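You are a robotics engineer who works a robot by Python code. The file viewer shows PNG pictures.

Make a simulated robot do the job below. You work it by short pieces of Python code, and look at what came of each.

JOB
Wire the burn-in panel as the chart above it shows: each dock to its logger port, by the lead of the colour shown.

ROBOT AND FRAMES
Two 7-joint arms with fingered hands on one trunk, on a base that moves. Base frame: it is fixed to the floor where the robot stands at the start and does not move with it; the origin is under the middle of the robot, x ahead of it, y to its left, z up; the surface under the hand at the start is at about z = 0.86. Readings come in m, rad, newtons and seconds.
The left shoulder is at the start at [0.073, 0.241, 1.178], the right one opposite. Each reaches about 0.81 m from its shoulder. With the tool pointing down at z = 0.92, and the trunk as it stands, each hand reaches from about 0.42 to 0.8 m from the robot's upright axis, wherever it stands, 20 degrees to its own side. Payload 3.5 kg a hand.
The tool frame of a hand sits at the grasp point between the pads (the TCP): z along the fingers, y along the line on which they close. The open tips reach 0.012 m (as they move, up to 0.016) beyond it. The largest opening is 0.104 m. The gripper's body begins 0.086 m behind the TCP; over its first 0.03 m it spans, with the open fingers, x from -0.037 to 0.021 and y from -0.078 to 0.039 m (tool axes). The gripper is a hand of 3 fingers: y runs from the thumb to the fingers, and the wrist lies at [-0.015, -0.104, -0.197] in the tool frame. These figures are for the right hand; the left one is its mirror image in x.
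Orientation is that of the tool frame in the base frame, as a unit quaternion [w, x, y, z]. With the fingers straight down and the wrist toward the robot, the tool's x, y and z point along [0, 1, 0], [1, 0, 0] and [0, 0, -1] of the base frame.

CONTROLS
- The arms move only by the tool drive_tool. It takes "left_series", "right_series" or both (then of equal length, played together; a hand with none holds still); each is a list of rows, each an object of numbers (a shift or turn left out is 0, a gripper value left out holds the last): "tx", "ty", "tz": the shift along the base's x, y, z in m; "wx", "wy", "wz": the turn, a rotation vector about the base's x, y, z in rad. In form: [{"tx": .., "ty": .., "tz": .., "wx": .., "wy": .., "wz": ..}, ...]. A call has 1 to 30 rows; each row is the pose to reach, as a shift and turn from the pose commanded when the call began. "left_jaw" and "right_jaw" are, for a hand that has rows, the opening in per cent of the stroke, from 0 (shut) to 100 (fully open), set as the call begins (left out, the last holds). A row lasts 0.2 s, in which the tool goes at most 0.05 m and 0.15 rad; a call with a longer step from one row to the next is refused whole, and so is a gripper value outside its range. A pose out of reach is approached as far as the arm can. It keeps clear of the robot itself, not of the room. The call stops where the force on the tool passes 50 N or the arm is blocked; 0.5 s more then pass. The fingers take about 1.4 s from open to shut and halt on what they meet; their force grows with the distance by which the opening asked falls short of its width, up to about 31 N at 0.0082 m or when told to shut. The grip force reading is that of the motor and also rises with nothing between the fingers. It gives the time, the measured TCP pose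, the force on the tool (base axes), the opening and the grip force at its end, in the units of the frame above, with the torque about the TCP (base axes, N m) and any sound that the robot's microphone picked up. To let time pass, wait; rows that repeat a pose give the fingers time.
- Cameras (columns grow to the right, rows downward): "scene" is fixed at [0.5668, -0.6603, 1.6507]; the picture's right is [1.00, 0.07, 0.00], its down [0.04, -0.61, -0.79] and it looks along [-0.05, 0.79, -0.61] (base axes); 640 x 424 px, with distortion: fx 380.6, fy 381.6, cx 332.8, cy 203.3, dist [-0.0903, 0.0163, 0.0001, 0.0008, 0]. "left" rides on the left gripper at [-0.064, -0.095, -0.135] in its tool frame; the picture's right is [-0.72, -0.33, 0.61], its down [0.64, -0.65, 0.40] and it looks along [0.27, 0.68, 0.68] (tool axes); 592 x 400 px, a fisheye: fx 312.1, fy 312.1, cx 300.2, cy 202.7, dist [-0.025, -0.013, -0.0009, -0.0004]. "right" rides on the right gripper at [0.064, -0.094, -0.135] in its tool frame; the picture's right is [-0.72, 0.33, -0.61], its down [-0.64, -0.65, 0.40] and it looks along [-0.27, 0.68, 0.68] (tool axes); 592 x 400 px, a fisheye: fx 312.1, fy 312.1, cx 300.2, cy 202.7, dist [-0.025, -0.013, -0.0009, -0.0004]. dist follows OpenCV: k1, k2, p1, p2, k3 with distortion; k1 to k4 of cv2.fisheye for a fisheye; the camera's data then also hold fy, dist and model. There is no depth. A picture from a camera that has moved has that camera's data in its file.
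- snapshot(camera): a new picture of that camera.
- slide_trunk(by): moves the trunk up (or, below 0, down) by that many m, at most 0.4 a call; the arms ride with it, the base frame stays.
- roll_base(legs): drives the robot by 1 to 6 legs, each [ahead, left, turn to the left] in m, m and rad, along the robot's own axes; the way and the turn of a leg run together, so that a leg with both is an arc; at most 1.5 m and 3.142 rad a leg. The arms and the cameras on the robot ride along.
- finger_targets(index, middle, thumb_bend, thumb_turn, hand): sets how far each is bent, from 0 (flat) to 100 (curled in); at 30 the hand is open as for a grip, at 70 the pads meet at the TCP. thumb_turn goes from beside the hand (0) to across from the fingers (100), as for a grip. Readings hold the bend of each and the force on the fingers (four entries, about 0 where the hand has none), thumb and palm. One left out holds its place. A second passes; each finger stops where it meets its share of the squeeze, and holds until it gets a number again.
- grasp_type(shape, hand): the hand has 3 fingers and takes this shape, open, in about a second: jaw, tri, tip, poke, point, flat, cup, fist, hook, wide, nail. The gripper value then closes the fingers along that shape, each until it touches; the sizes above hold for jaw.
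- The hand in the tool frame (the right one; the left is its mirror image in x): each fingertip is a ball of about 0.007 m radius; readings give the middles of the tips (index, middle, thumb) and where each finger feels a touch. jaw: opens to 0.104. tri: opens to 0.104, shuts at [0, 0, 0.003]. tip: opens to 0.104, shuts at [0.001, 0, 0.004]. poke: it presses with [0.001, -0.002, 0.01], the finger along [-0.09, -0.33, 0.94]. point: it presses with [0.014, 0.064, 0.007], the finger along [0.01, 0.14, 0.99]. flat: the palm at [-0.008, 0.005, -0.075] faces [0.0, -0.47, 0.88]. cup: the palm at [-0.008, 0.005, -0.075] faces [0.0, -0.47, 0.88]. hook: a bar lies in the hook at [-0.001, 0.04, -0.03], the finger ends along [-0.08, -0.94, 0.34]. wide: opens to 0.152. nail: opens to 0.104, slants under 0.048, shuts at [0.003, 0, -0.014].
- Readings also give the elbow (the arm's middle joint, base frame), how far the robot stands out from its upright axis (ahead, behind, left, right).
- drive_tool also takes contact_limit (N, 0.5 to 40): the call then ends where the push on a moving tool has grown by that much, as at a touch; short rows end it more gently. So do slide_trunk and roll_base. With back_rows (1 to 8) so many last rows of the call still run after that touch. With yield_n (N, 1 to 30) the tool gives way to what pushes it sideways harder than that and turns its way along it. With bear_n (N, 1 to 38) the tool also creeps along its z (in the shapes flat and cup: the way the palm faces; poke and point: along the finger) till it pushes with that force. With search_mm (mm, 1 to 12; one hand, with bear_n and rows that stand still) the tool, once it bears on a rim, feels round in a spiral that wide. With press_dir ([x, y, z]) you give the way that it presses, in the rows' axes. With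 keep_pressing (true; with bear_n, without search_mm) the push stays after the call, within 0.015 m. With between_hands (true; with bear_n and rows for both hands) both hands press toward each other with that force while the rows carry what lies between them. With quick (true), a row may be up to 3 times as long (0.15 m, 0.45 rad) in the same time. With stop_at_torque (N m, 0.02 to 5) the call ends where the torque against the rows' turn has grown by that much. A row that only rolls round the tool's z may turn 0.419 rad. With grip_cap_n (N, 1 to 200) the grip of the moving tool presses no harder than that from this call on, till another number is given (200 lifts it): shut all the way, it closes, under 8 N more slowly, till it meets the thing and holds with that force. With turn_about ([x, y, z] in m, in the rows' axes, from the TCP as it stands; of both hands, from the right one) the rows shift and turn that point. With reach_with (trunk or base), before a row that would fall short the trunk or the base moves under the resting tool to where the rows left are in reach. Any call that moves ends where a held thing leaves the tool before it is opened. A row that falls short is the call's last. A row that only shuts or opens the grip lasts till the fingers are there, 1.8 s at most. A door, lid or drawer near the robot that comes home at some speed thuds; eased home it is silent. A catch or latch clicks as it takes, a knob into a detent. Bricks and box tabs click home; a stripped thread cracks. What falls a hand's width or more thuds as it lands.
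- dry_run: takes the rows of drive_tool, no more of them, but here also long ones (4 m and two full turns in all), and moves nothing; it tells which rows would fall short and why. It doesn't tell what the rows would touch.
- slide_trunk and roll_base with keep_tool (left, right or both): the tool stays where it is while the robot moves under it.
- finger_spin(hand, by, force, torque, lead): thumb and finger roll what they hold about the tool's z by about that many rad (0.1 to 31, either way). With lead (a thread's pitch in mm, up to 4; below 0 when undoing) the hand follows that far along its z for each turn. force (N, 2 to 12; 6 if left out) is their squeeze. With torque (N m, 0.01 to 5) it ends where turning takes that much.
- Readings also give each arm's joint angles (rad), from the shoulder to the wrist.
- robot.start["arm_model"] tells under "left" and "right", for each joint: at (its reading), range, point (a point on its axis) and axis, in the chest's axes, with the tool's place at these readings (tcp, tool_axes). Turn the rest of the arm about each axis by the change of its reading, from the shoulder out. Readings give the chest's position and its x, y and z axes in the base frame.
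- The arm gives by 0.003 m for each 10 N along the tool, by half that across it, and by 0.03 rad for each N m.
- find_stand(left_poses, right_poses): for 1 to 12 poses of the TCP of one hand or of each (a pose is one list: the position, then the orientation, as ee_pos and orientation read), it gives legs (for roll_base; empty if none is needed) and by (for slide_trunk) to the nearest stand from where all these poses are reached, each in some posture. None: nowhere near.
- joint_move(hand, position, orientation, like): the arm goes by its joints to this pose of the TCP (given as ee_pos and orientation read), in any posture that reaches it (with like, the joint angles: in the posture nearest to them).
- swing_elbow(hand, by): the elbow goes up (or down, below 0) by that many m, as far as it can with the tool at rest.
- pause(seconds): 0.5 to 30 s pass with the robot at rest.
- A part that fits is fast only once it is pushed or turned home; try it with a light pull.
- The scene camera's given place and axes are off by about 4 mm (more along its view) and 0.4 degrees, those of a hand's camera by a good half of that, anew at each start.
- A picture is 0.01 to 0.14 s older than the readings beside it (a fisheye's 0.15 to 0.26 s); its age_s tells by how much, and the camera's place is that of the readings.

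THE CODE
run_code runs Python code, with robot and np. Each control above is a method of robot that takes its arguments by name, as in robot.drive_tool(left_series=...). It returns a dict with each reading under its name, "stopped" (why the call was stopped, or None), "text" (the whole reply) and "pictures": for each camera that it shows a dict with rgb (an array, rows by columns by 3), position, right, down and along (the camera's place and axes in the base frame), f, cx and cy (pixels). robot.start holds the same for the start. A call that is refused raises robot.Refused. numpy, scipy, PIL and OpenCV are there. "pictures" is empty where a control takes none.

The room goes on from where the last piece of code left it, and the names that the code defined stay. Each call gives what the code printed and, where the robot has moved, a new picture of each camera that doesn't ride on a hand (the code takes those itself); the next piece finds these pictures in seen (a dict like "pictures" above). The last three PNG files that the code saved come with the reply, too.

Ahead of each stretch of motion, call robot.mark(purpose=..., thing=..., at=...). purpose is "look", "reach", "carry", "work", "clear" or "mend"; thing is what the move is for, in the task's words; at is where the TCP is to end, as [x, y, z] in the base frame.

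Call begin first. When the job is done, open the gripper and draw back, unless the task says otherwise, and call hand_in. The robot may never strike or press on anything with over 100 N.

Request:
begin()

```text
The code runs in /workdir/runs/start0.
t: 0.0
left_ee_pos: [0.4671, 0.3212, 1.3574]
left_orientation: [0.0, 0.707, 0.708, 0.0]
left_contact_force: [-0.3, -0.1, 0.3]
left_wrist_torque: [-0.03, -0.06, 0.01]
left_width: 0.1035
left_grip_force: 0.1
left_shape: jaw
left_bend: [30.0, 30.0, 30.0, 97.0]
left_finger forces: [0.0, 0.0, 0.1, 0.0, 0.0, 0.0]
left_fingertips: [[-0.0059, 0.058, 0.0032], [0.0107, 0.0593, 0.0031], [0.0001, -0.0585, 0.0027]]
left_joint angles: [2.354, 0.812, -1.114, 1.375, 1.468, -2.011, 0.541]
left_elbow: [0.2453, 0.4412, 1.3192]
right_ee_pos: [0.5618, -0.0728, 1.3441]
right_orientation: [-0.001, 0.707, 0.708, 0.0]
right_contact_force: [0.4, 0.4, -0.7]
right_wrist_torque: [-0.03, 0.04, 0.01]
right_width: 0.1037
right_grip_force: 0.1
right_shape: jaw
right_bend: [30.0, 30.0, 30.0, 97.0]
right_finger forces: [0.0, 0.1, 0.0, 0.0, 0.0, 0.0]
right_fingertips: [[0.0063, 0.0579, 0.0039], [-0.0113, 0.059, 0.0042], [-0.0002, -0.0585, 0.0019]]
right_joint angles: [2.375, 0.12, -1.328, 0.86, -1.724, 1.763, -2.414]
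right_elbow: [0.3096, -0.2487, 1.3673]
trunk travel left (down, up): [-0.275, 0.479]
robot x, y, heading: [0.0021, -0.0004, 0.001]
stands out: [0.639, 0.24, 0.514, 0.322]
chest position: [0.0535, -0.0007, 1.1812]
chest axes: [[0.989, 0.0, -0.1482], [0.0, 1.0, 0.0], [0.1482, 0.0, 0.989]]
at 0 s; pictures: scene
```

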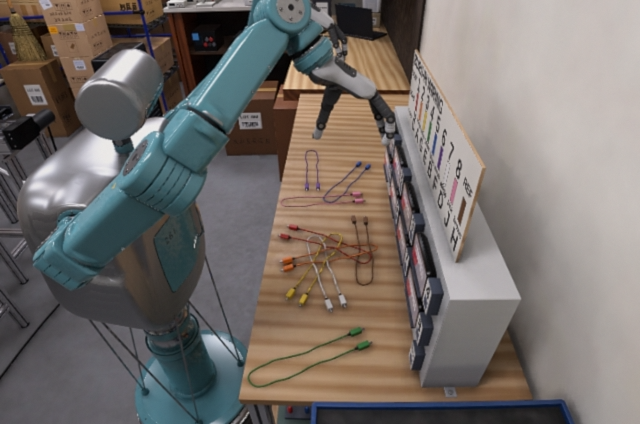

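```python
from PIL import Image
import cv2, json
print(robot.start.keys())
P={}
for c in ['scene','left','right']:
    r=robot.snapshot(camera=c)
    p=r['pictures'][c]; P[c]=p
    print({k:v for k,v in p.items() if k!='rgb'})
    im=Image.fromarray(p['rgb']); im=im.resize((im.width*2,im.height*2),Image.LANCZOS); im.save(f'{c}0.png')
print(robot.start['arm_model'])
print(robot.start['text'])
```

```text
dict_keys(['stopped', 'text', 't', 'left_ee_pos', 'left_orientation', 'left_contact_force', 'left_wrist_torque', 'left_width', 'left_grip_force', 'left_shape', 'left_bend', 'left_finger forces', 'left_fingertips', 'left_joint angles', 'left_elbow', 'right_ee_pos', 'right_orientation', 'right_contact_force', 'right_wrist_torque', 'right_width', 'right_grip_force', 'right_shape', 'right_bend', 'right_finger forces', 'right_fingertips', 'right_joint angles', 'right_elbow', 'trunk travel left (down, up)', 'robot x, y, heading', 'stands out', 'chest position', 'chest axes', 'pictures', 'arm_model'])
{'position': array([ 0.5668, -0.6603,  1.6507]), 'right': array([0.9976, 0.0685, 0.    ]), 'down': array([ 0.0417, -0.6077, -0.793 ]), 'along': array([-0.0543,  0.7912, -0.6092]), 'f': 380.6, 'cx': 332.8, 'cy': 203.3, 'fy': 381.6, 'dist': array([-0.0903,  0.0163,  0.0001,  0.0008,  0.    ]), 'model': 'radial', 'age_s': 0.055}
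{'position': array([0.3724, 0.2567, 1.4924]), 'right': array([-0.3241, -0.7206, -0.6129]), 'down': array([-0.6545,  0.6386, -0.4047]), 'along': array([ 0.683 ,  0.2701, -0.6786]), 'f': 312.1, 'cx': 300.2, 'cy': 202.7, 'fy': 312.1, 'dist': array([-0.025 , -0.013 , -0.0009, -0.0004]), 'model': 'fisheye', 'age_s': 0.23}
{'position': array([ 0.4688, -0.0089,  1.4795]), 'right': array([ 0.3254, -0.72  ,  0.6129]), 'down': array([-0.6541, -0.6395, -0.404 ]), 'along': array([ 0.6829, -0.2694, -0.6791]), 'f': 312.1, 'cx': 300.2, 'cy': 202.7, 'fy': 312.1, 'dist': array([-0.025 , -0.013 , -0.0009, -0.0004]), 'model': 'fisheye', 'age_s': 0.253}
{'left': {'at': [2.35515, 0.81071, -1.113, 1.37462, 1.46835, -2.0101, 0.54018], 'range': [[-1.15192, 2.96706], [-0.40143, 2.56563], [-2.56563, 2.56563], [0.03491, 2.51327], [-2.86234, 2.86234], [-2.00713, 2.00713], [-3.00197, 3.00197]], 'point': [[0.02, 0.1735, 0.0], [0.02, 0.2405, 0.0], [0.0641, 0.3061, 0.044], [0.1713, 0.4414, 0.169], [0.2056, 0.4238, 0.2543], [0.2511, 0.3358, 0.4156], [0.2904, 0.3358, 0.3771]], 'axis': [[0.0, -1.0, 0.0], [-0.7064, 0.0, 0.7078], [-0.4877, -0.7248, -0.4867], [0.8604, -0.3045, -0.4086], [-0.2402, 0.4649, -0.8522], [-0.3591, -0.8581, -0.3669], [-0.7141, -0.0005, 0.7]], 'slides': [False, False, False, False, False, False, False], 'tcp': [0.3838, 0.3208, 0.2361], 'tool_axes': [[-0.0011, 1.0, -0.0004], [0.9888, 0.0011, 0.149], [0.149, -0.0002, -0.9888]]}, 'right': {'at': [2.37574, 0.12043, -1.32802, 0.86027, -1.72369, 1.76243, -2.41414], 'range': [[-1.15192, 2.96706], [-0.40143, 2.56563], [-2.56563, 2.56563], [0.03491, 2.51327], [-2.86234, 2.86234], [-2.00713, 2.00713], [-3.00197, 3.00197]], 'point': [[0.02, -0.1735, 0.0], [0.02, -0.2405, 0.0], [0.0823, -0.2514, 0.0647], [0.2249, -0.2491, 0.223], [0.2753, -0.2116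, 0.2924], [0.347, -0.0882, 0.4167], [0.3863, -0.0882, 0.3782]], 'axis': [[0.0, -1.0, 0.0], [0.7208, 0.0, -0.6932], [0.6881, -0.1201, 0.7156], [-0.7197, -0.2387, 0.652], [0.3787, 0.6522, 0.6567], [-0.4656, 0.7475, -0.4738], [0.7131, -0.0002, -0.701]], 'slides': [False, False, False, False, False, False, False], 'tcp': [0.4795, -0.0731, 0.2371], 'tool_axes': [[0.0008, 1.0, 0.0005], [0.989, -0.0008, 0.1477], [0.1477, 0.0004, -0.989]]}}
t: 0.0
left_ee_pos: [0.4671, 0.3212, 1.3574]
left_orientation: [0.0, 0.707, 0.708, 0.0]
left_contact_force: [-0.3, -0.1, 0.3]
left_wrist_torque: [-0.03, -0.06, 0.01]
left_width: 0.1035
left_grip_force: 0.1
left_shape: jaw
left_bend: [30.0, 30.0, 30.0, 97.0]
left_finger forces: [0.0, 0.0, 0.1, 0.0, 0.0, 0.0]
left_fingertips: [[-0.0059, 0.058, 0.0032], [0.0107, 0.0593, 0.0031], [0.0001, -0.0585, 0.0027]]
left_joint angles: [2.354, 0.812, -1.114, 1.375, 1.468, -2.011, 0.541]
left_elbow: [0.2453, 0.4412, 1.3192]
right_ee_pos: [0.5618, -0.0728, 1.3441]
right_orientation: [-0.001, 0.707, 0.708, 0.0]
right_contact_force: [0.4, 0.4, -0.7]
right_wrist_torque: [-0.03, 0.04, 0.01]
right_width: 0.1037
right_grip_force: 0.1
right_shape: jaw
right_bend: [30.0, 30.0, 30.0, 97.0]
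right_finger forces: [0.0, 0.1, 0.0, 0.0, 0.0, 0.0]
right_fingertips: [[0.0063, 0.0579, 0.0039], [-0.0113, 0.059, 0.0042], [-0.0002, -0.0585, 0.0019]]
right_joint angles: [2.375, 0.12, -1.328, 0.86, -1.724, 1.763, -2.414]
right_elbow: [0.3096, -0.2487, 1.3673]
trunk travel left (down, up): [-0.275, 0.479]
robot x, y, heading: [0.0021, -0.0004, 0.001]
stands out: [0.639, 0.24, 0.514, 0.322]
chest position: [0.0535, -0.0007, 1.1812]
chest axes: [[0.989, 0.0, -0.1482], [0.0, 1.0, 0.0], [0.1482, 0.0, 0.989]]
at 0 s; pictures: scene0.png, left0.png, right0.png
```

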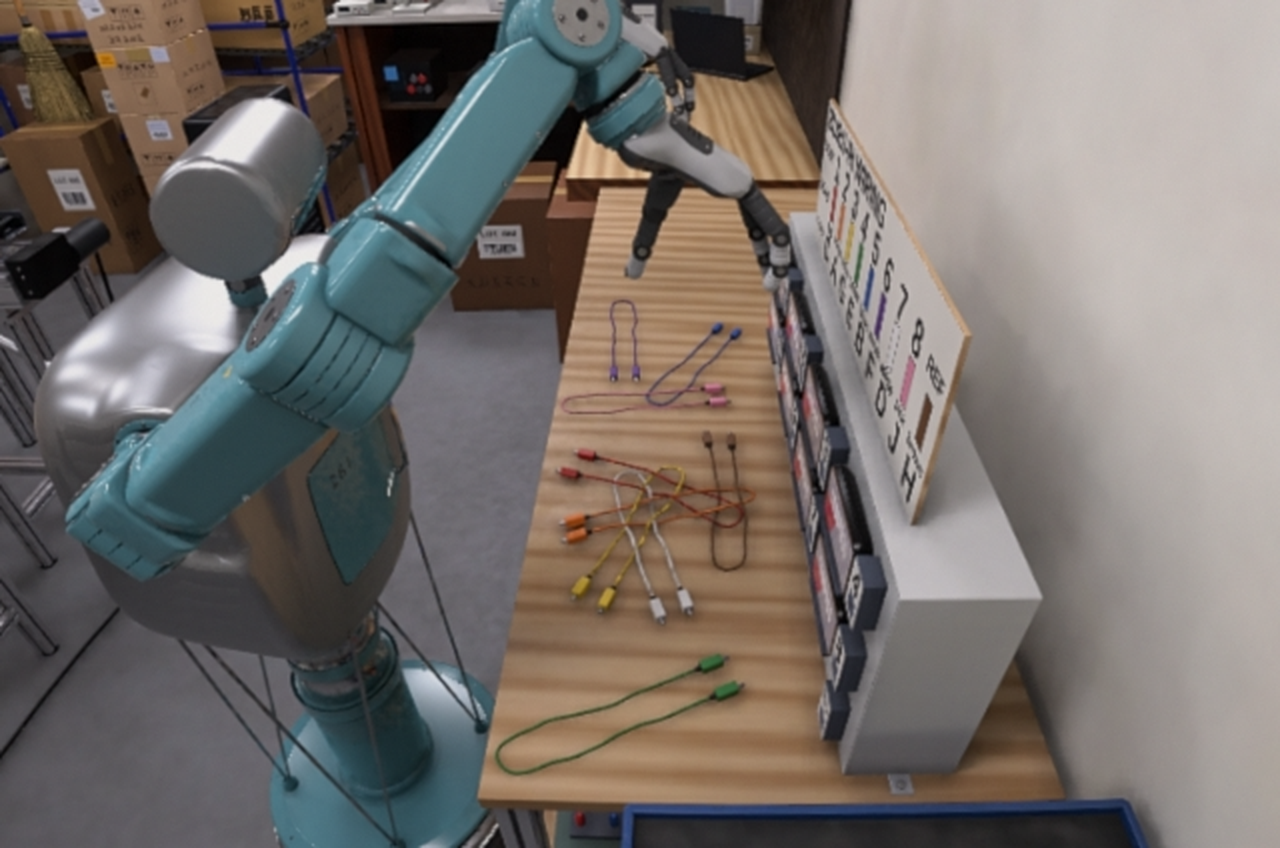

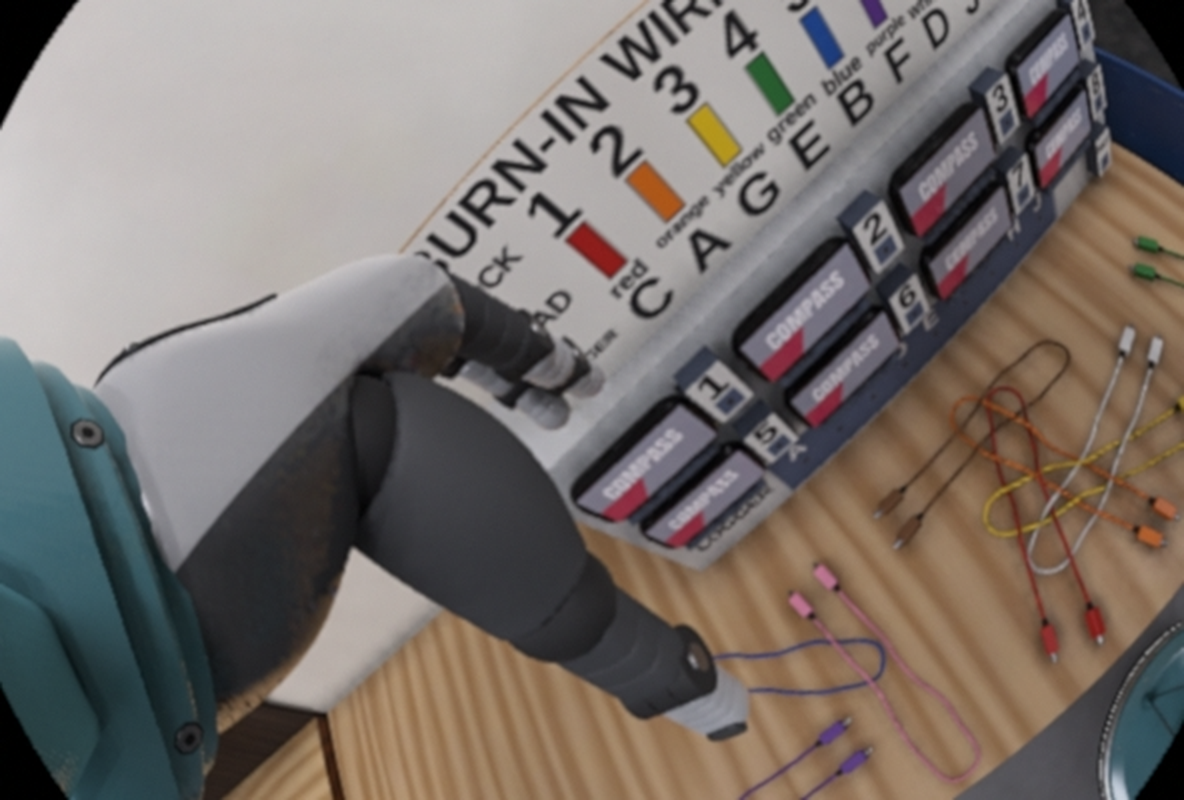

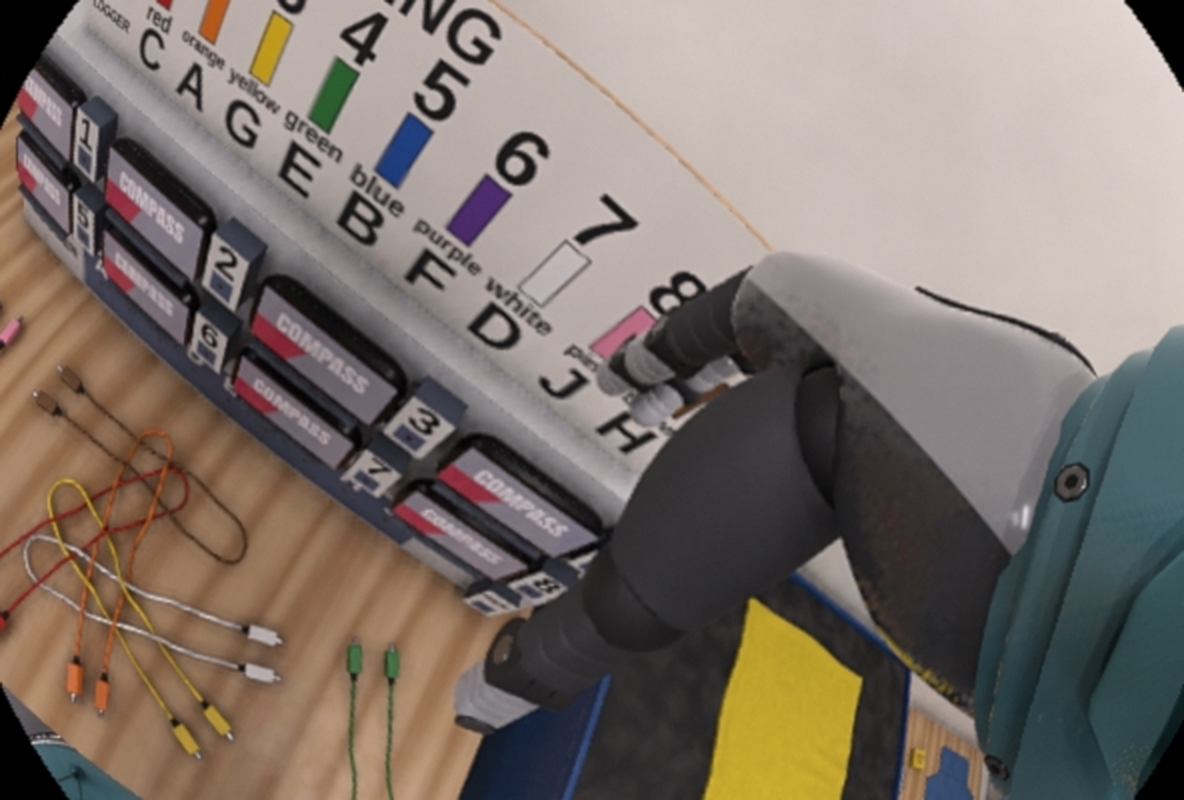

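```python
from scipy.spatial.transform import Rotation as Rot
import pickle
def camR(p): 
    R=np.array([p['right'],p['down'],p['along']],float)
    U,_,Vt=np.linalg.svd(R); return U@Vt
def proj(p,X):
    X=np.asarray(X,float); sh=X.shape[:-1]; X=X.reshape(-1,3)
    c=(X-p['position'])@camR(p).T
    d=p['dist']
    if p['model']=='fisheye':
        r=np.hypot(c[:,0],c[:,1]); th=np.arctan2(r,c[:,2])
        td=th*(1+d[0]*th**2+d[1]*th**4+d[2]*th**6+d[3]*th**8)
        s=td/np.maximum(r,1e-12)
        u=p['f']*c[:,0]*s+p['cx']; v=p['fy']*c[:,1]*s+p['cy']
        bad=th>1.35
    else:
        z=np.maximum(c[:,2],1e-6); x=c[:,0]/z; y=c[:,1]/z; r2=x*x+y*y
        k=1+d[0]*r2+d[1]*r2**2+d[4]*r2**3
        xd=x*k+2*d[2]*x*y+d[3]*(r2+2*x*x); yd=y*k+d[2]*(r2+2*y*y)+2*d[3]*x*y
        u=p['f']*xd+p['cx']; v=p['fy']*yd+p['cy']; bad=(c[:,2]<=0)|(r2>2.5)
    u[bad]=-1e4; v[bad]=-1e4
    return np.stack([u,v],-1).reshape(sh+(2,))
def ray(p,uv):
    uv=np.asarray(uv,float).reshape(-1,2)
    d=p['dist']
    xd=(uv[:,0]-p['cx'])/p['f']; yd=(uv[:,1]-p['cy'])/p['fy']
    if p['model']=='fisheye':
        td=np.hypot(xd,yd); th=td.copy()
        for i in range(30):
            f=th*(1+d[0]*th**2+d[1]*th**4+d[2]*th**6+d[3]*th**8)-td
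            g=1+3*d[0]*th**2+5*d[1]*th**4+7*d[2]*th**6+9*d[3]*th**8
            th-=f/g
        s=np.sin(th)/np.maximum(td,1e-12)
        c=np.stack([xd*s,yd*s,np.cos(th)],-1)
    else:
        x=xd.copy();y=yd.copy()
        for i in range(50):
            r2=x*x+y*y;k=1+d[0]*r2+d[1]*r2**2+d[4]*r2**3
            x=(xd-(2*d[2]*x*y+d[3]*(r2+2*x*x)))/k; y=(yd-(d[2]*(r2+2*y*y)+2*d[3]*x*y))/k
        c=np.stack([x,y,np.ones_like(x)],-1); c/=np.linalg.norm(c,axis=1)[:,None]
    o=c@camR(p)
    return o[0] if len(o)==1 else o
def onplane(p,uv,n=(0,0,1),d=0.86):
    r=ray(p,uv); n=np.array(n,float)
    t=(d-p['position']@n)/(r@n)
    return p['position']+(r*t if r.ndim==1 else r*t[:,None])
def tri(obs):
    A=np.zeros((3,3));b=np.zeros(3)
    for p,uv in obs:
        r=ray(p,uv);M=np.eye(3)-np.outer(r,r);A+=M;b+=M@p['position']
    X=np.linalg.solve(A,b)
    return X,[np.round(proj(p,X)-np.array(uv),1) for p,uv in obs]
def rect(p,o,ex,ey,w,h,res):
    # o: top-left corner, ex: right dir, ey: down dir
    i,j=np.meshgrid(np.arange(int(round(w/res))),np.arange(int(round(h/res))))
    X=np.array(o,float)+i[...,None]*res*np.array(ex,float)+j[...,None]*res*np.array(ey,float)
    uv=proj(p,X).astype(np.float32)
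    return cv2.remap(p['rgb'],uv[...,0],uv[...,1],cv2.INTER_CUBIC)
def save(a,n): Image.fromarray(np.ascontiguousarray(a)).save(n)
def topview(p,z=0.865,x0=0.3,x1=0.85,y0=-0.35,y1=0.55,res=0.0007,grid=0.05):
    a=rect(p,[x1,y1,z],[0,-1,0],[-1,0,0],y1-y0,x1-x0,res).copy()
    if grid:
        for y in np.arange(np.ceil(y0/grid)*grid,y1,grid):
            u=int(round((y1-y)/res)); cv2.line(a,(u,0),(u,10),(0,255,255),1); cv2.putText(a,f'{y:.2f}',(u-15,22),0,0.35,(0,255,255),1)
        for x in np.arange(np.ceil(x0/grid)*grid,x1,grid):
            v=int(round((x1-x)/res)); cv2.line(a,(0,v),(10,v),(0,255,255),1); cv2.putText(a,f'{x:.2f}',(12,v+4),0,0.35,(0,255,255),1)
    return a
P0=dict(P)
for c in P: save(topview(P[c]),f'top_{c}.png')
```

```text
at 0 s; pictures: top_scene.png, top_left.png, top_right.png
```

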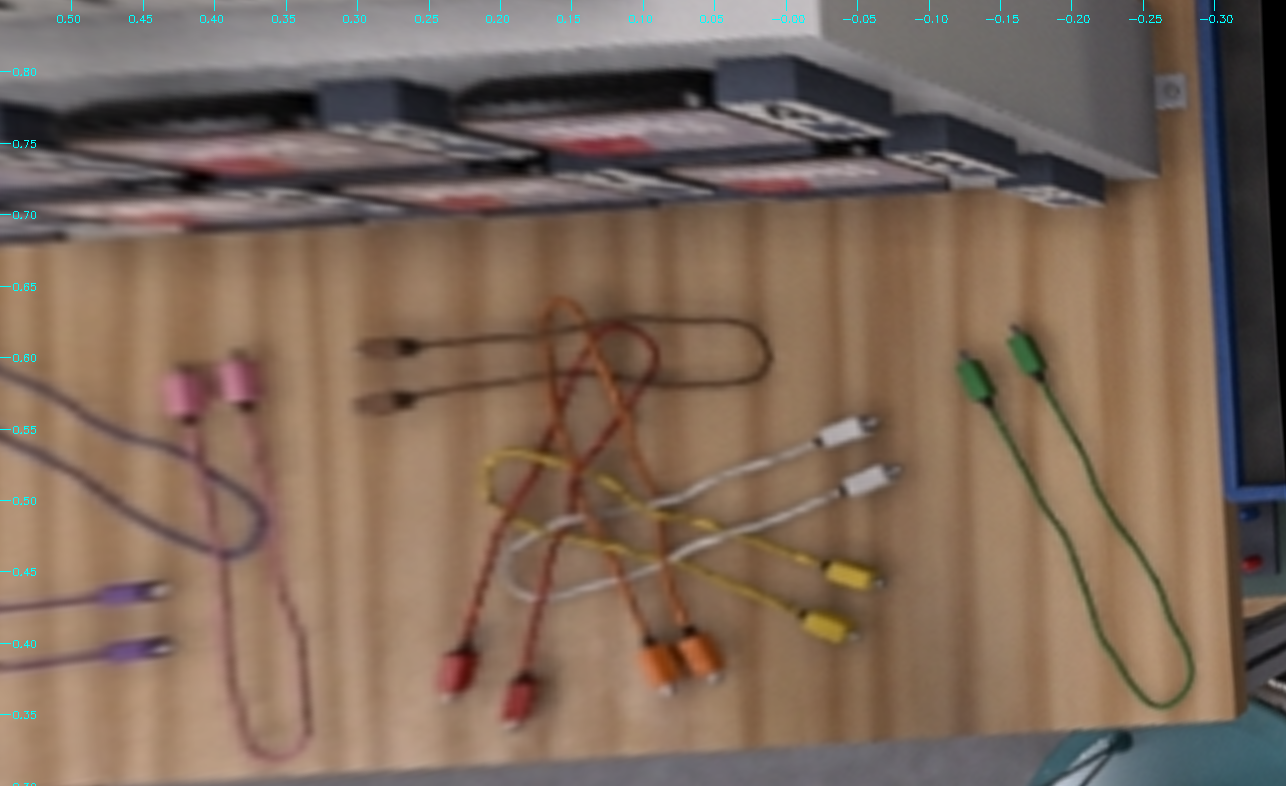

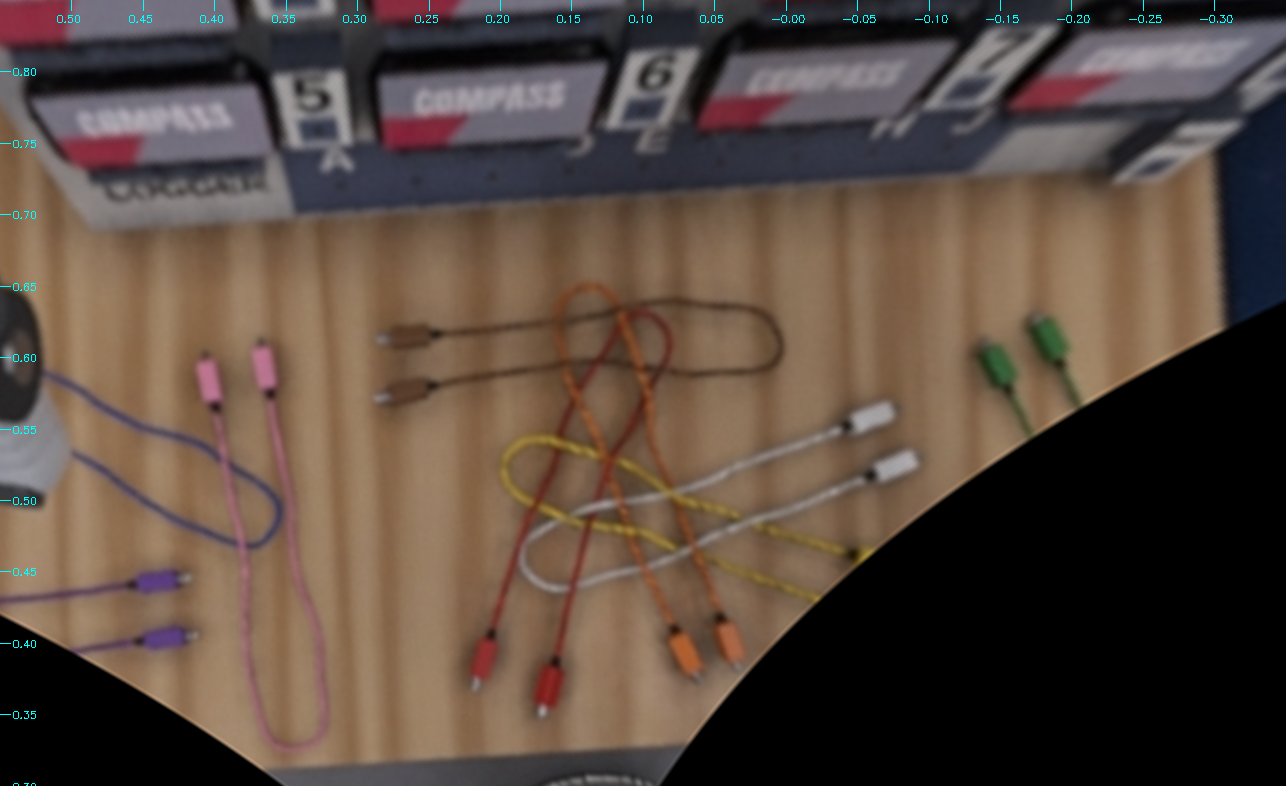

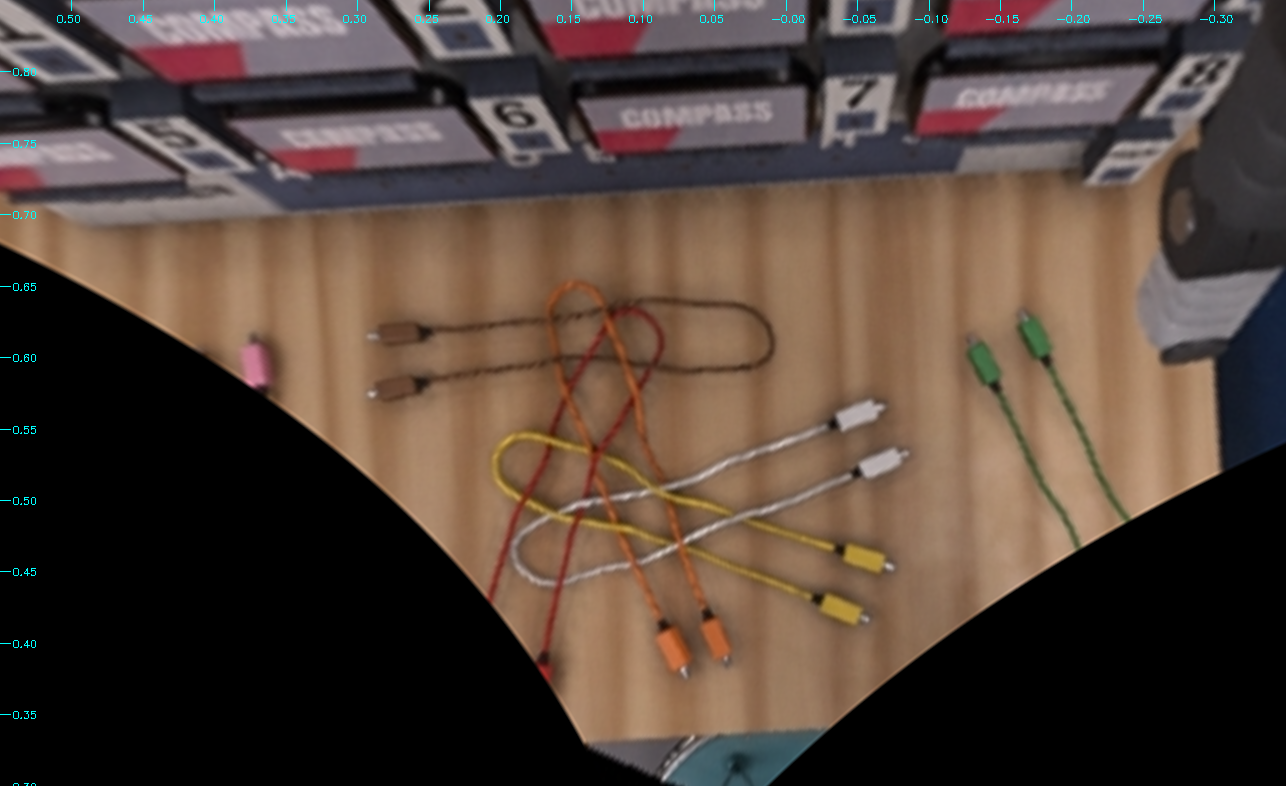

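```python
def crop(p,u0,v0,u1,v1,s=6,name=None,step=10,pts=None):
    a=p['rgb'] if isinstance(p,dict) else p
    M=np.array([[s,0,-u0*s],[0,s,-v0*s]],float)
    b=cv2.warpAffine(a,M,(int((u1-u0)*s),int((v1-v0)*s)),flags=cv2.INTER_CUBIC)
    for u in range(int(np.ceil(u0/step)*step),int(u1),step):
        x=int((u-u0)*s);cv2.line(b,(x,0),(x,8),(0,255,255),1);cv2.putText(b,str(u),(x-12,20),0,0.38,(0,255,255),1)
    for v in range(int(np.ceil(v0/step)*step),int(v1),step):
        y=int((v-v0)*s);cv2.line(b,(0,y),(8,y),(0,255,255),1);cv2.putText(b,str(v),(10,y+4),0,0.38,(0,255,255),1)
    if pts is not None:
        for q in np.array(pts).reshape(-1,2):
            cv2.drawMarker(b,(int(round((q[0]-u0)*s)),int(round((q[1]-v0)*s))),(0,255,0),cv2.MARKER_CROSS,9,1)
    if name: save(b,name)
    return b
crop(P['left'],330,100,592,350,5,'a.png')
crop(P['right'],0,20,320,320,4,'b.png')
crop(P['scene'],380,130,540,410,4.5,'c.png');
```

```text
at 0 s; pictures: a.png, b.png, c.png
```

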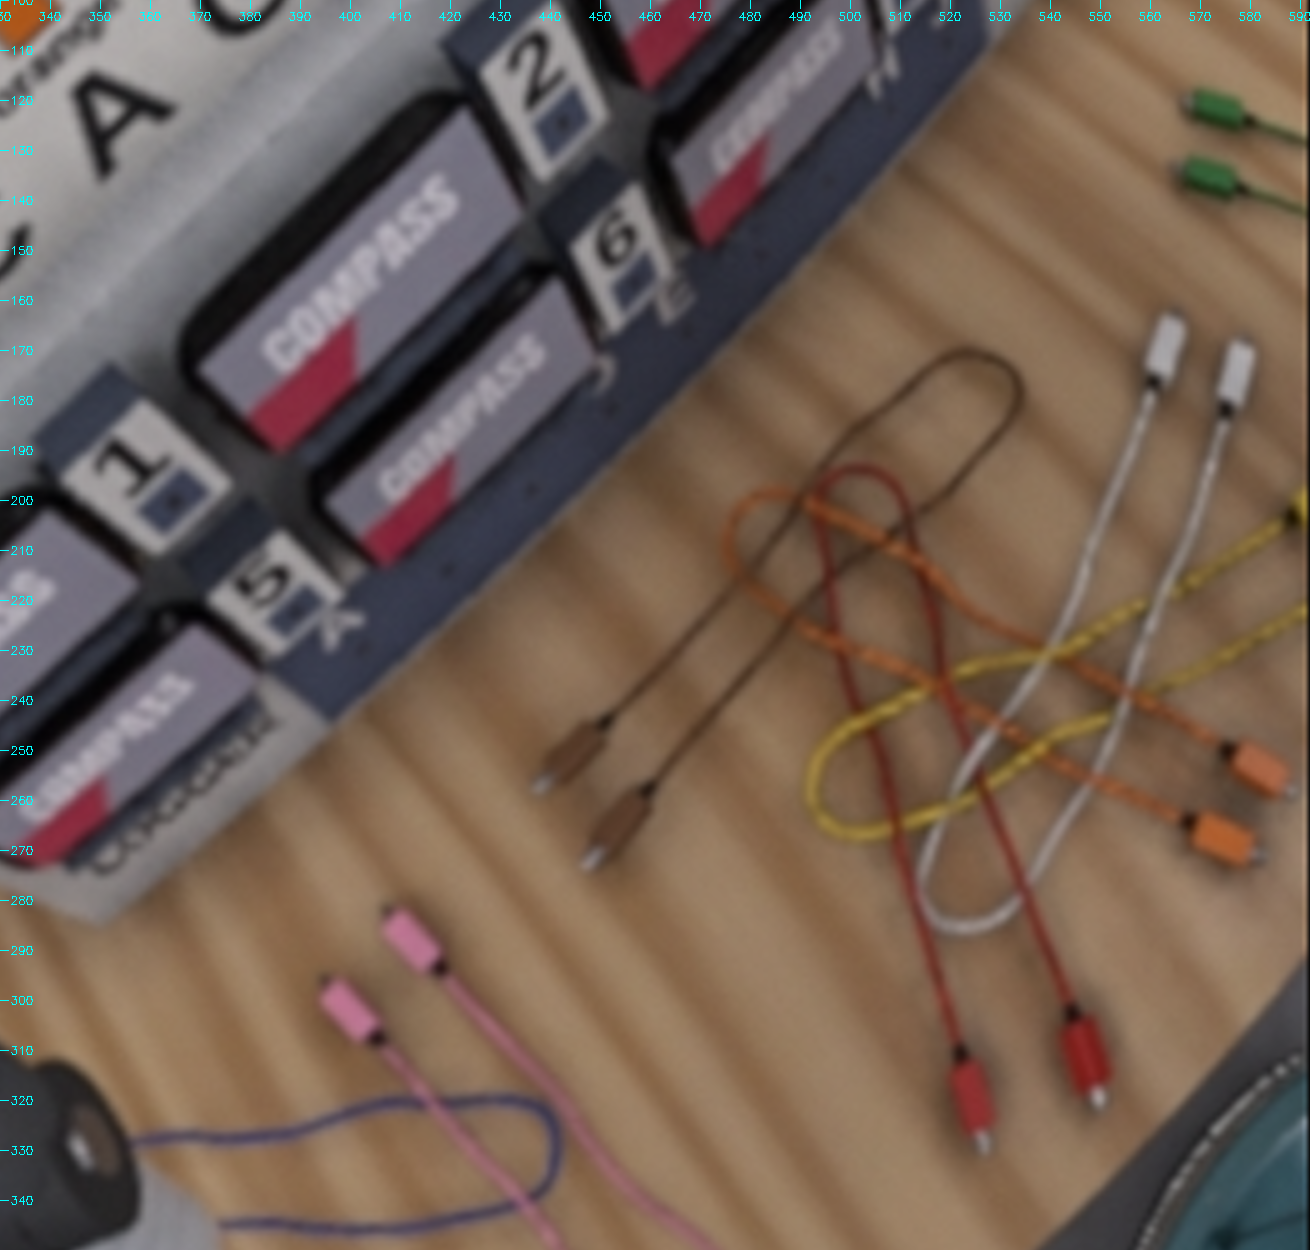

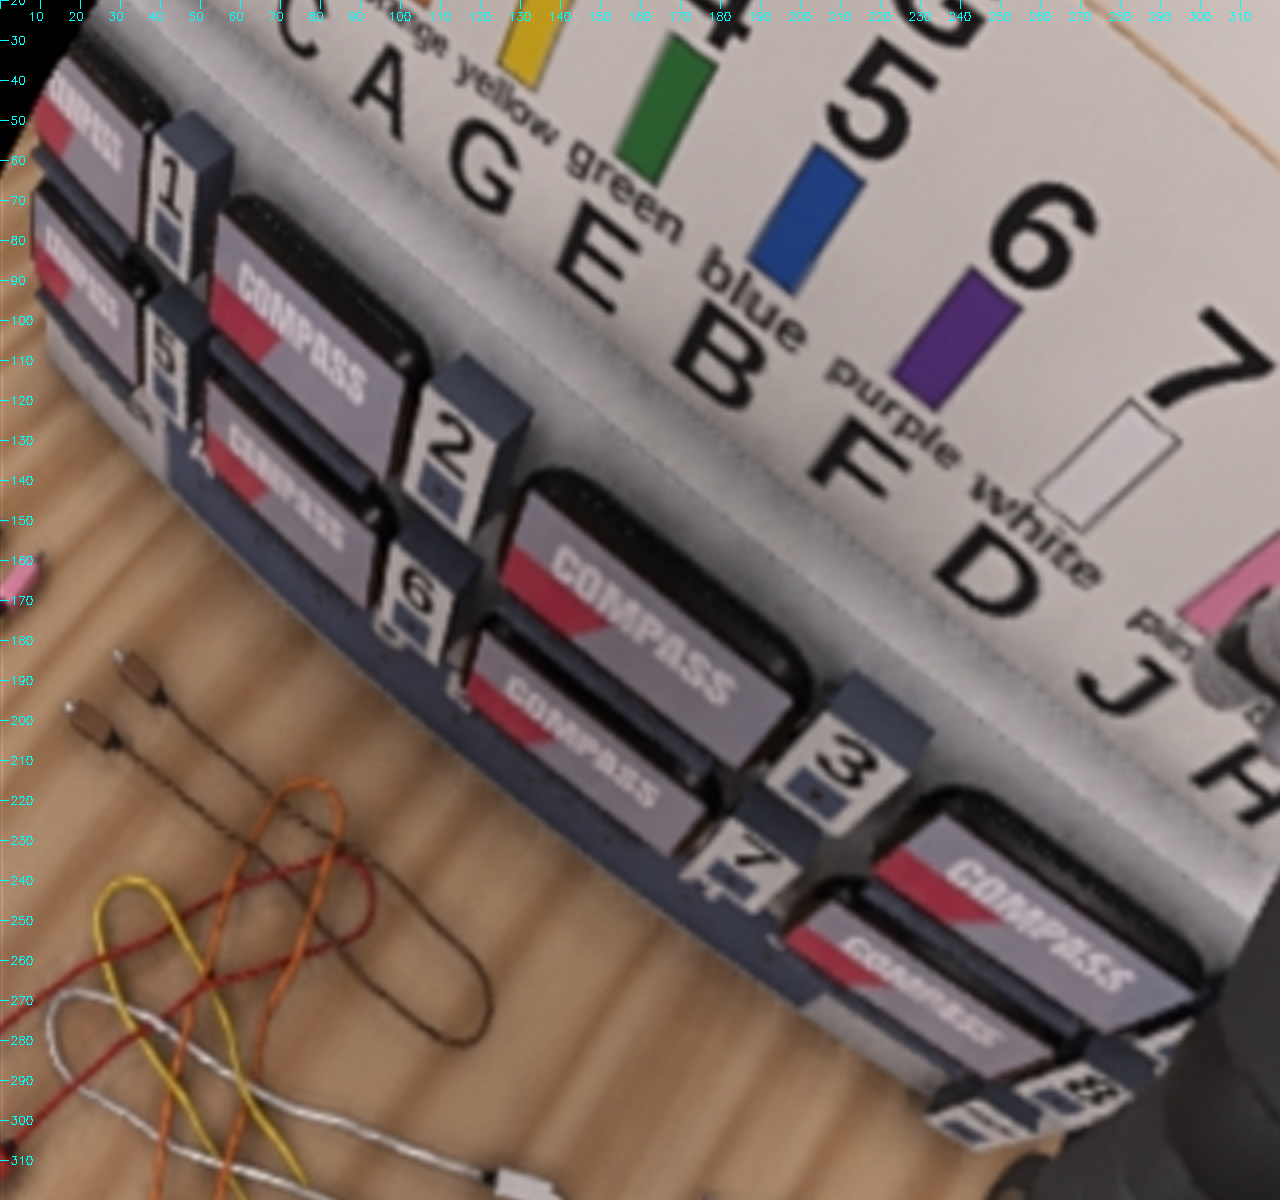

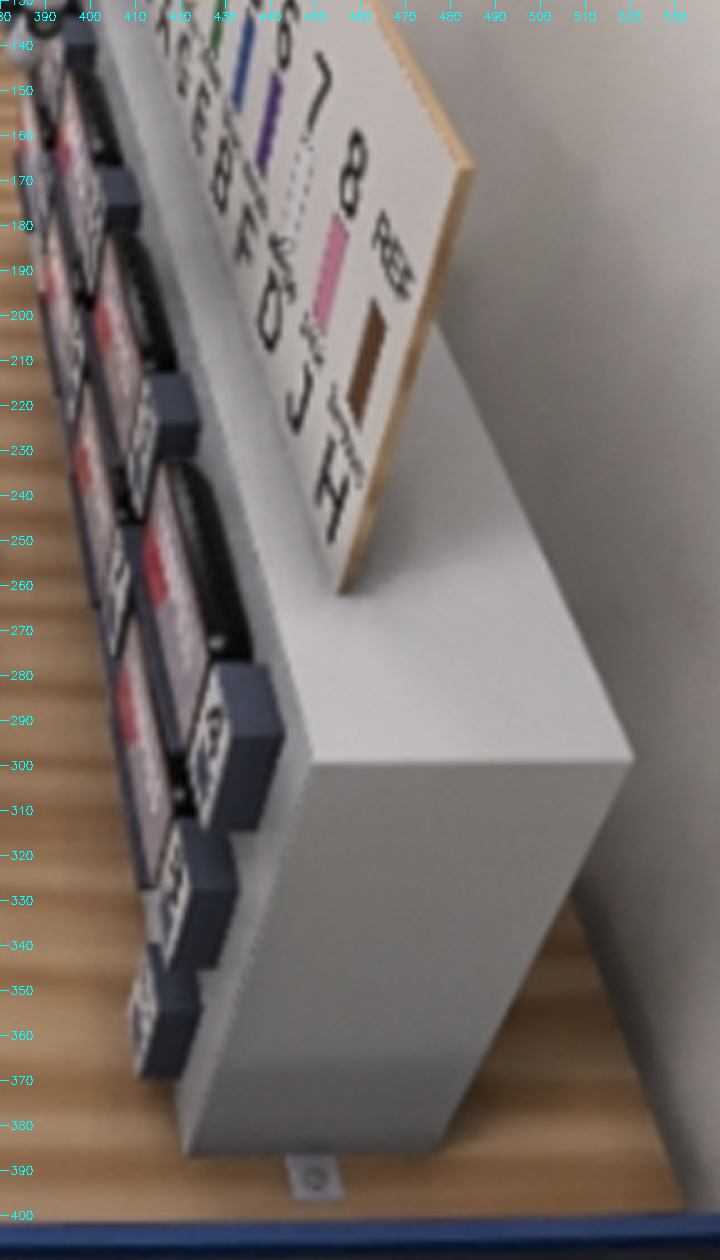

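```python
np.set_printoptions(precision=4,suppress=True,linewidth=150)
L,R_,S=P0['left'],P0['right'],P0['scene']
for n,a,b in [('d1',(365,200.6),(42,80)),('d2',(442.6,124.4),(110,143)),('d5',(390,221.6),(41.2,118.2)),('d6',(456.4,156.6),(102.8,177.5)),('br1',(451,244),(40,194.5)),('br2',(459.6,257.8),(28.5,205.5)),('logBL',(396.6,244.4),(41.5,143))]:
    print(n,tri([(L,a),(R_,b)]))
print(onplane(S,(421.3,386.5)),onplane(S,(477.5,386.5)))
X=onplane(S,(421.3,386.5)); 
print(onplane(S,(449.5,299.3),(0,1,0),X[1]),onplane(S,(520.5,299),(0,1,0),X[1]))
crop(S,270,140,390,330,6,'a.png');
crop(R_,0,170,220,400,5,'b.png');
crop(L,360,260,520,400,6,'c.png');
```

```text
d1 (array([0.6781, 0.3129, 1.0967]), [array([-0.6, -0.4]), array([-0.3,  0.6])])
d2 (array([0.6859, 0.135 , 1.1023]), [array([-0.6, -0.4]), array([-0.4,  0.8])])
d5 (array([0.676 , 0.3102, 1.0024]), [array([-0.6, -0.5]), array([-0.4,  0.8])])
d6 (array([0.6875, 0.1349, 1.0004]), [array([-0.1, -0.1]), array([-0. ,  0.1])])
br1 (array([0.6123, 0.2453, 0.8809]), [array([-0.5, -0.4]), array([-0.3,  0.7])])
br2 (array([0.5774, 0.2482, 0.8792]), [array([-0.7, -0.5]), array([-0.3,  0.9])])
logBL (array([0.695 , 0.3407, 0.8745]), [array([0.1, 0.1]), array([ 0.1, -0.2])])
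[ 0.7281 -0.2583  0.86  ] [ 0.8493 -0.2531  0.86  ]
[ 0.7296 -0.2583  1.1546] [ 0.8441 -0.2583  1.1621]
at 0 s; pictures: a.png, b.png, c.png
```

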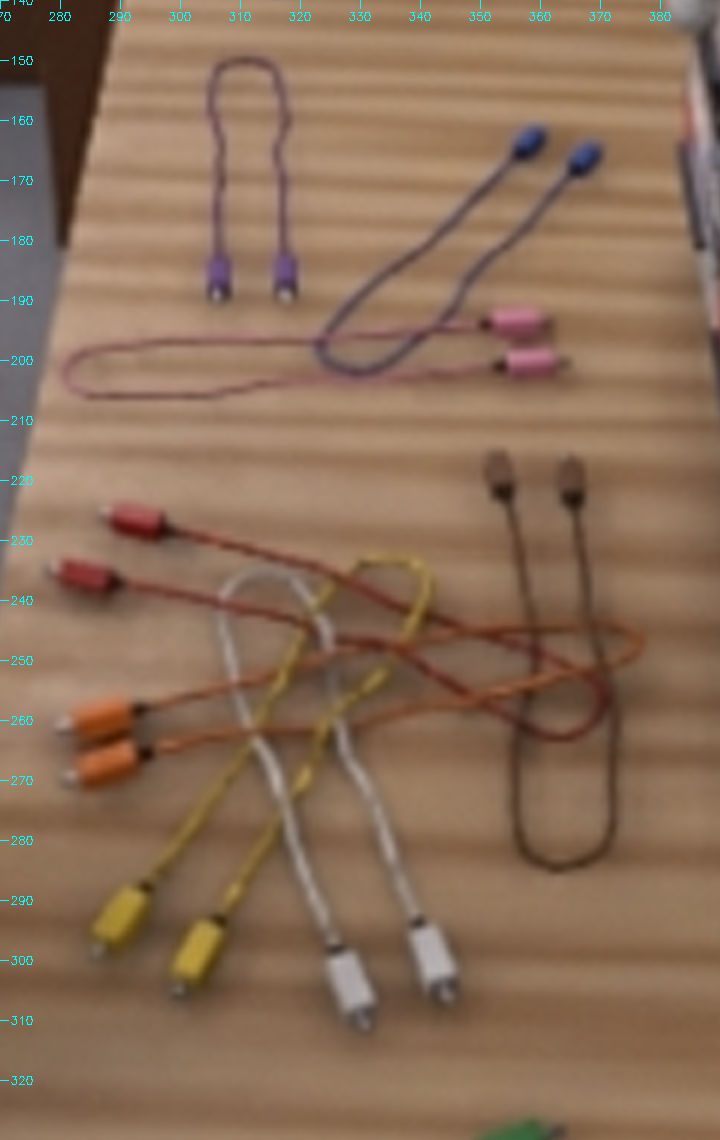

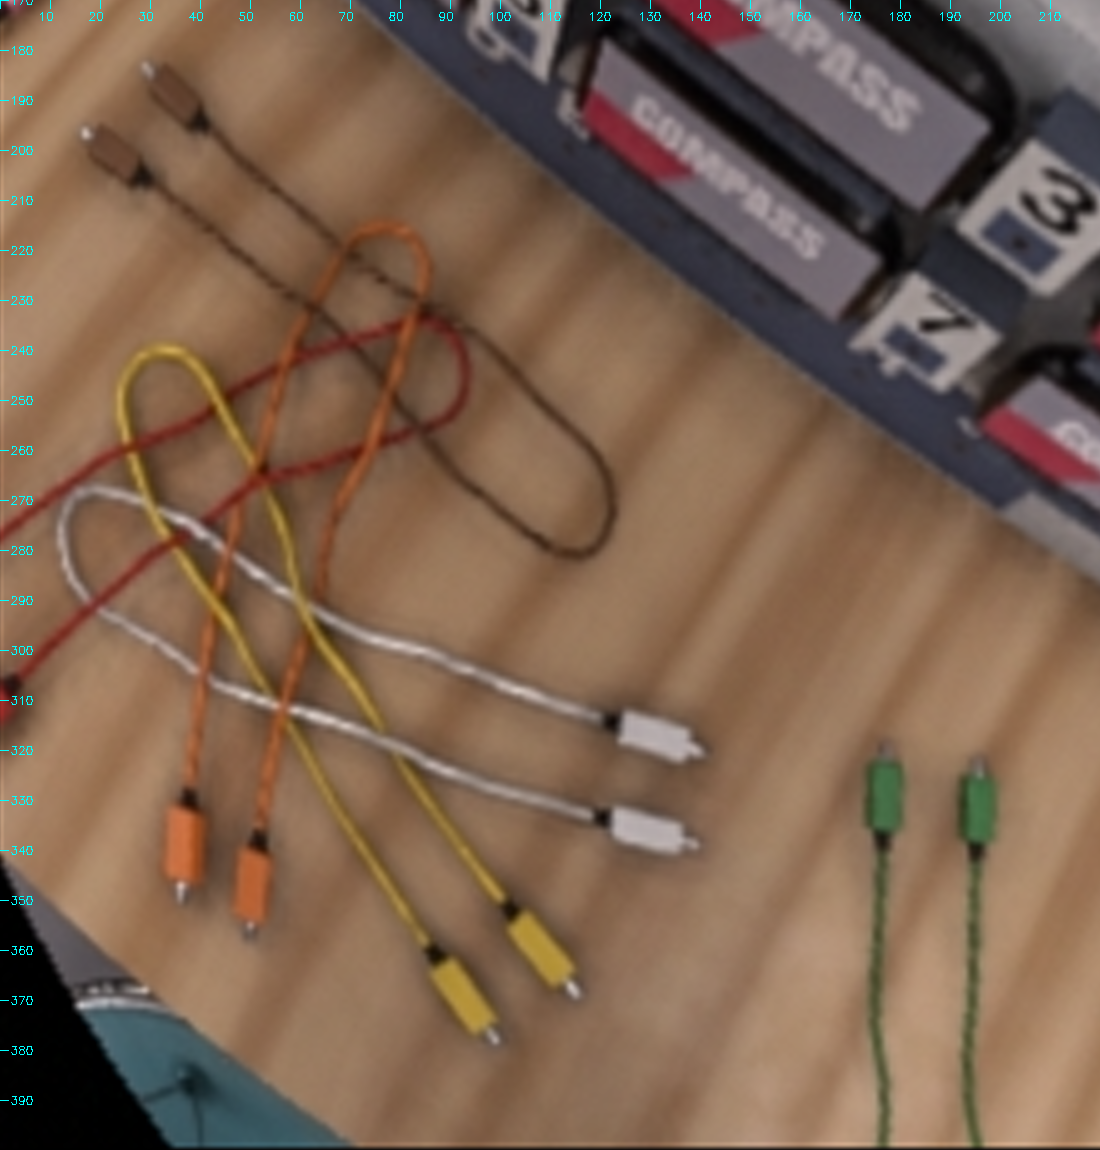

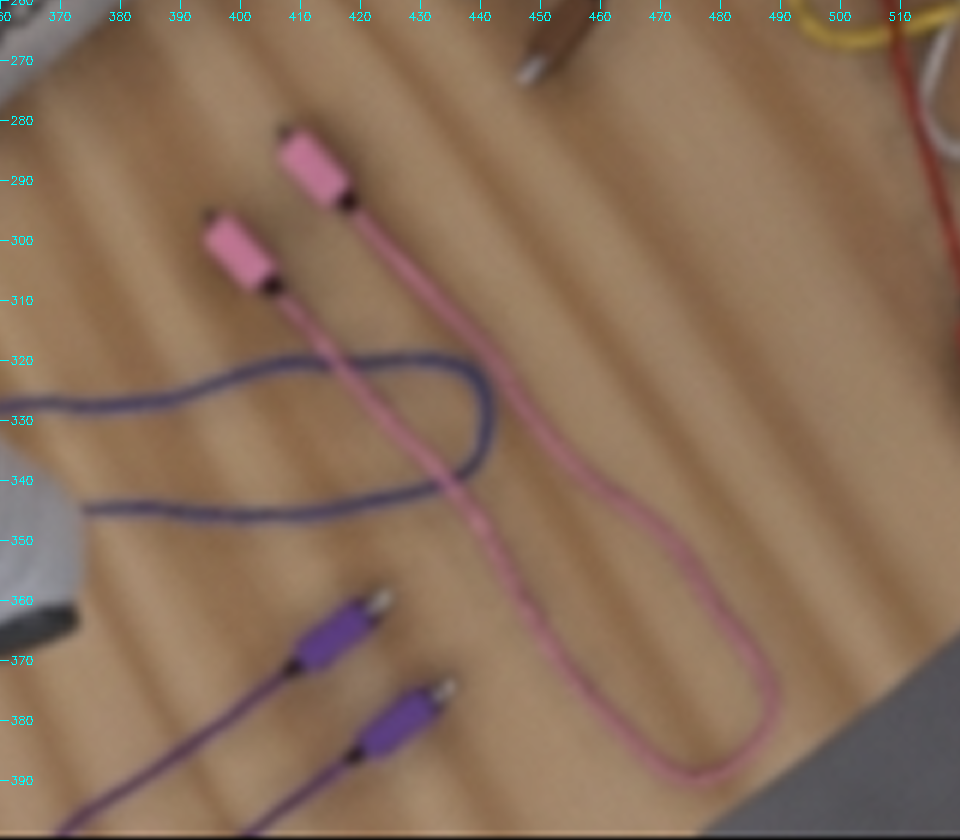

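```python
import time, os
print(os.cpu_count())
def front(p,xo,y0=0.5,y1=-0.3,z0=0.86,z1=1.18,res=0.0006,ang=0.043):
    ey=np.array([np.sin(ang),-np.cos(ang),0])
    o=np.array([xo,0,z1])-ey*y0
    a=rect(p,o,ey,[0,0,-1],y0-y1,z1-z0,res).copy()
    for y in np.arange(np.ceil(y1/.05)*.05,y0,.05):
        u=int(round((y0-y)/res)); cv2.line(a,(u,0),(u,10),(0,255,255),1); cv2.putText(a,f'{y:.2f}',(u-15,22),0,0.35,(0,255,255),1)
    for z in np.arange(np.ceil(z0/.02)*.02,z1,.02):
        v=int(round((z1-z)/res)); cv2.line(a,(0,v),(10,v),(0,255,255),1); cv2.putText(a,f'{z:.2f}',(12,v+4),0,0.35,(0,255,255),1)
    return a
save(np.vstack([front(L,0.71),front(R_,0.71)]),'a.png')
save(np.vstack([front(L,0.692),front(R_,0.692)]),'b.png')
```

```text
2
at 0 s; pictures: a.png, b.png
```

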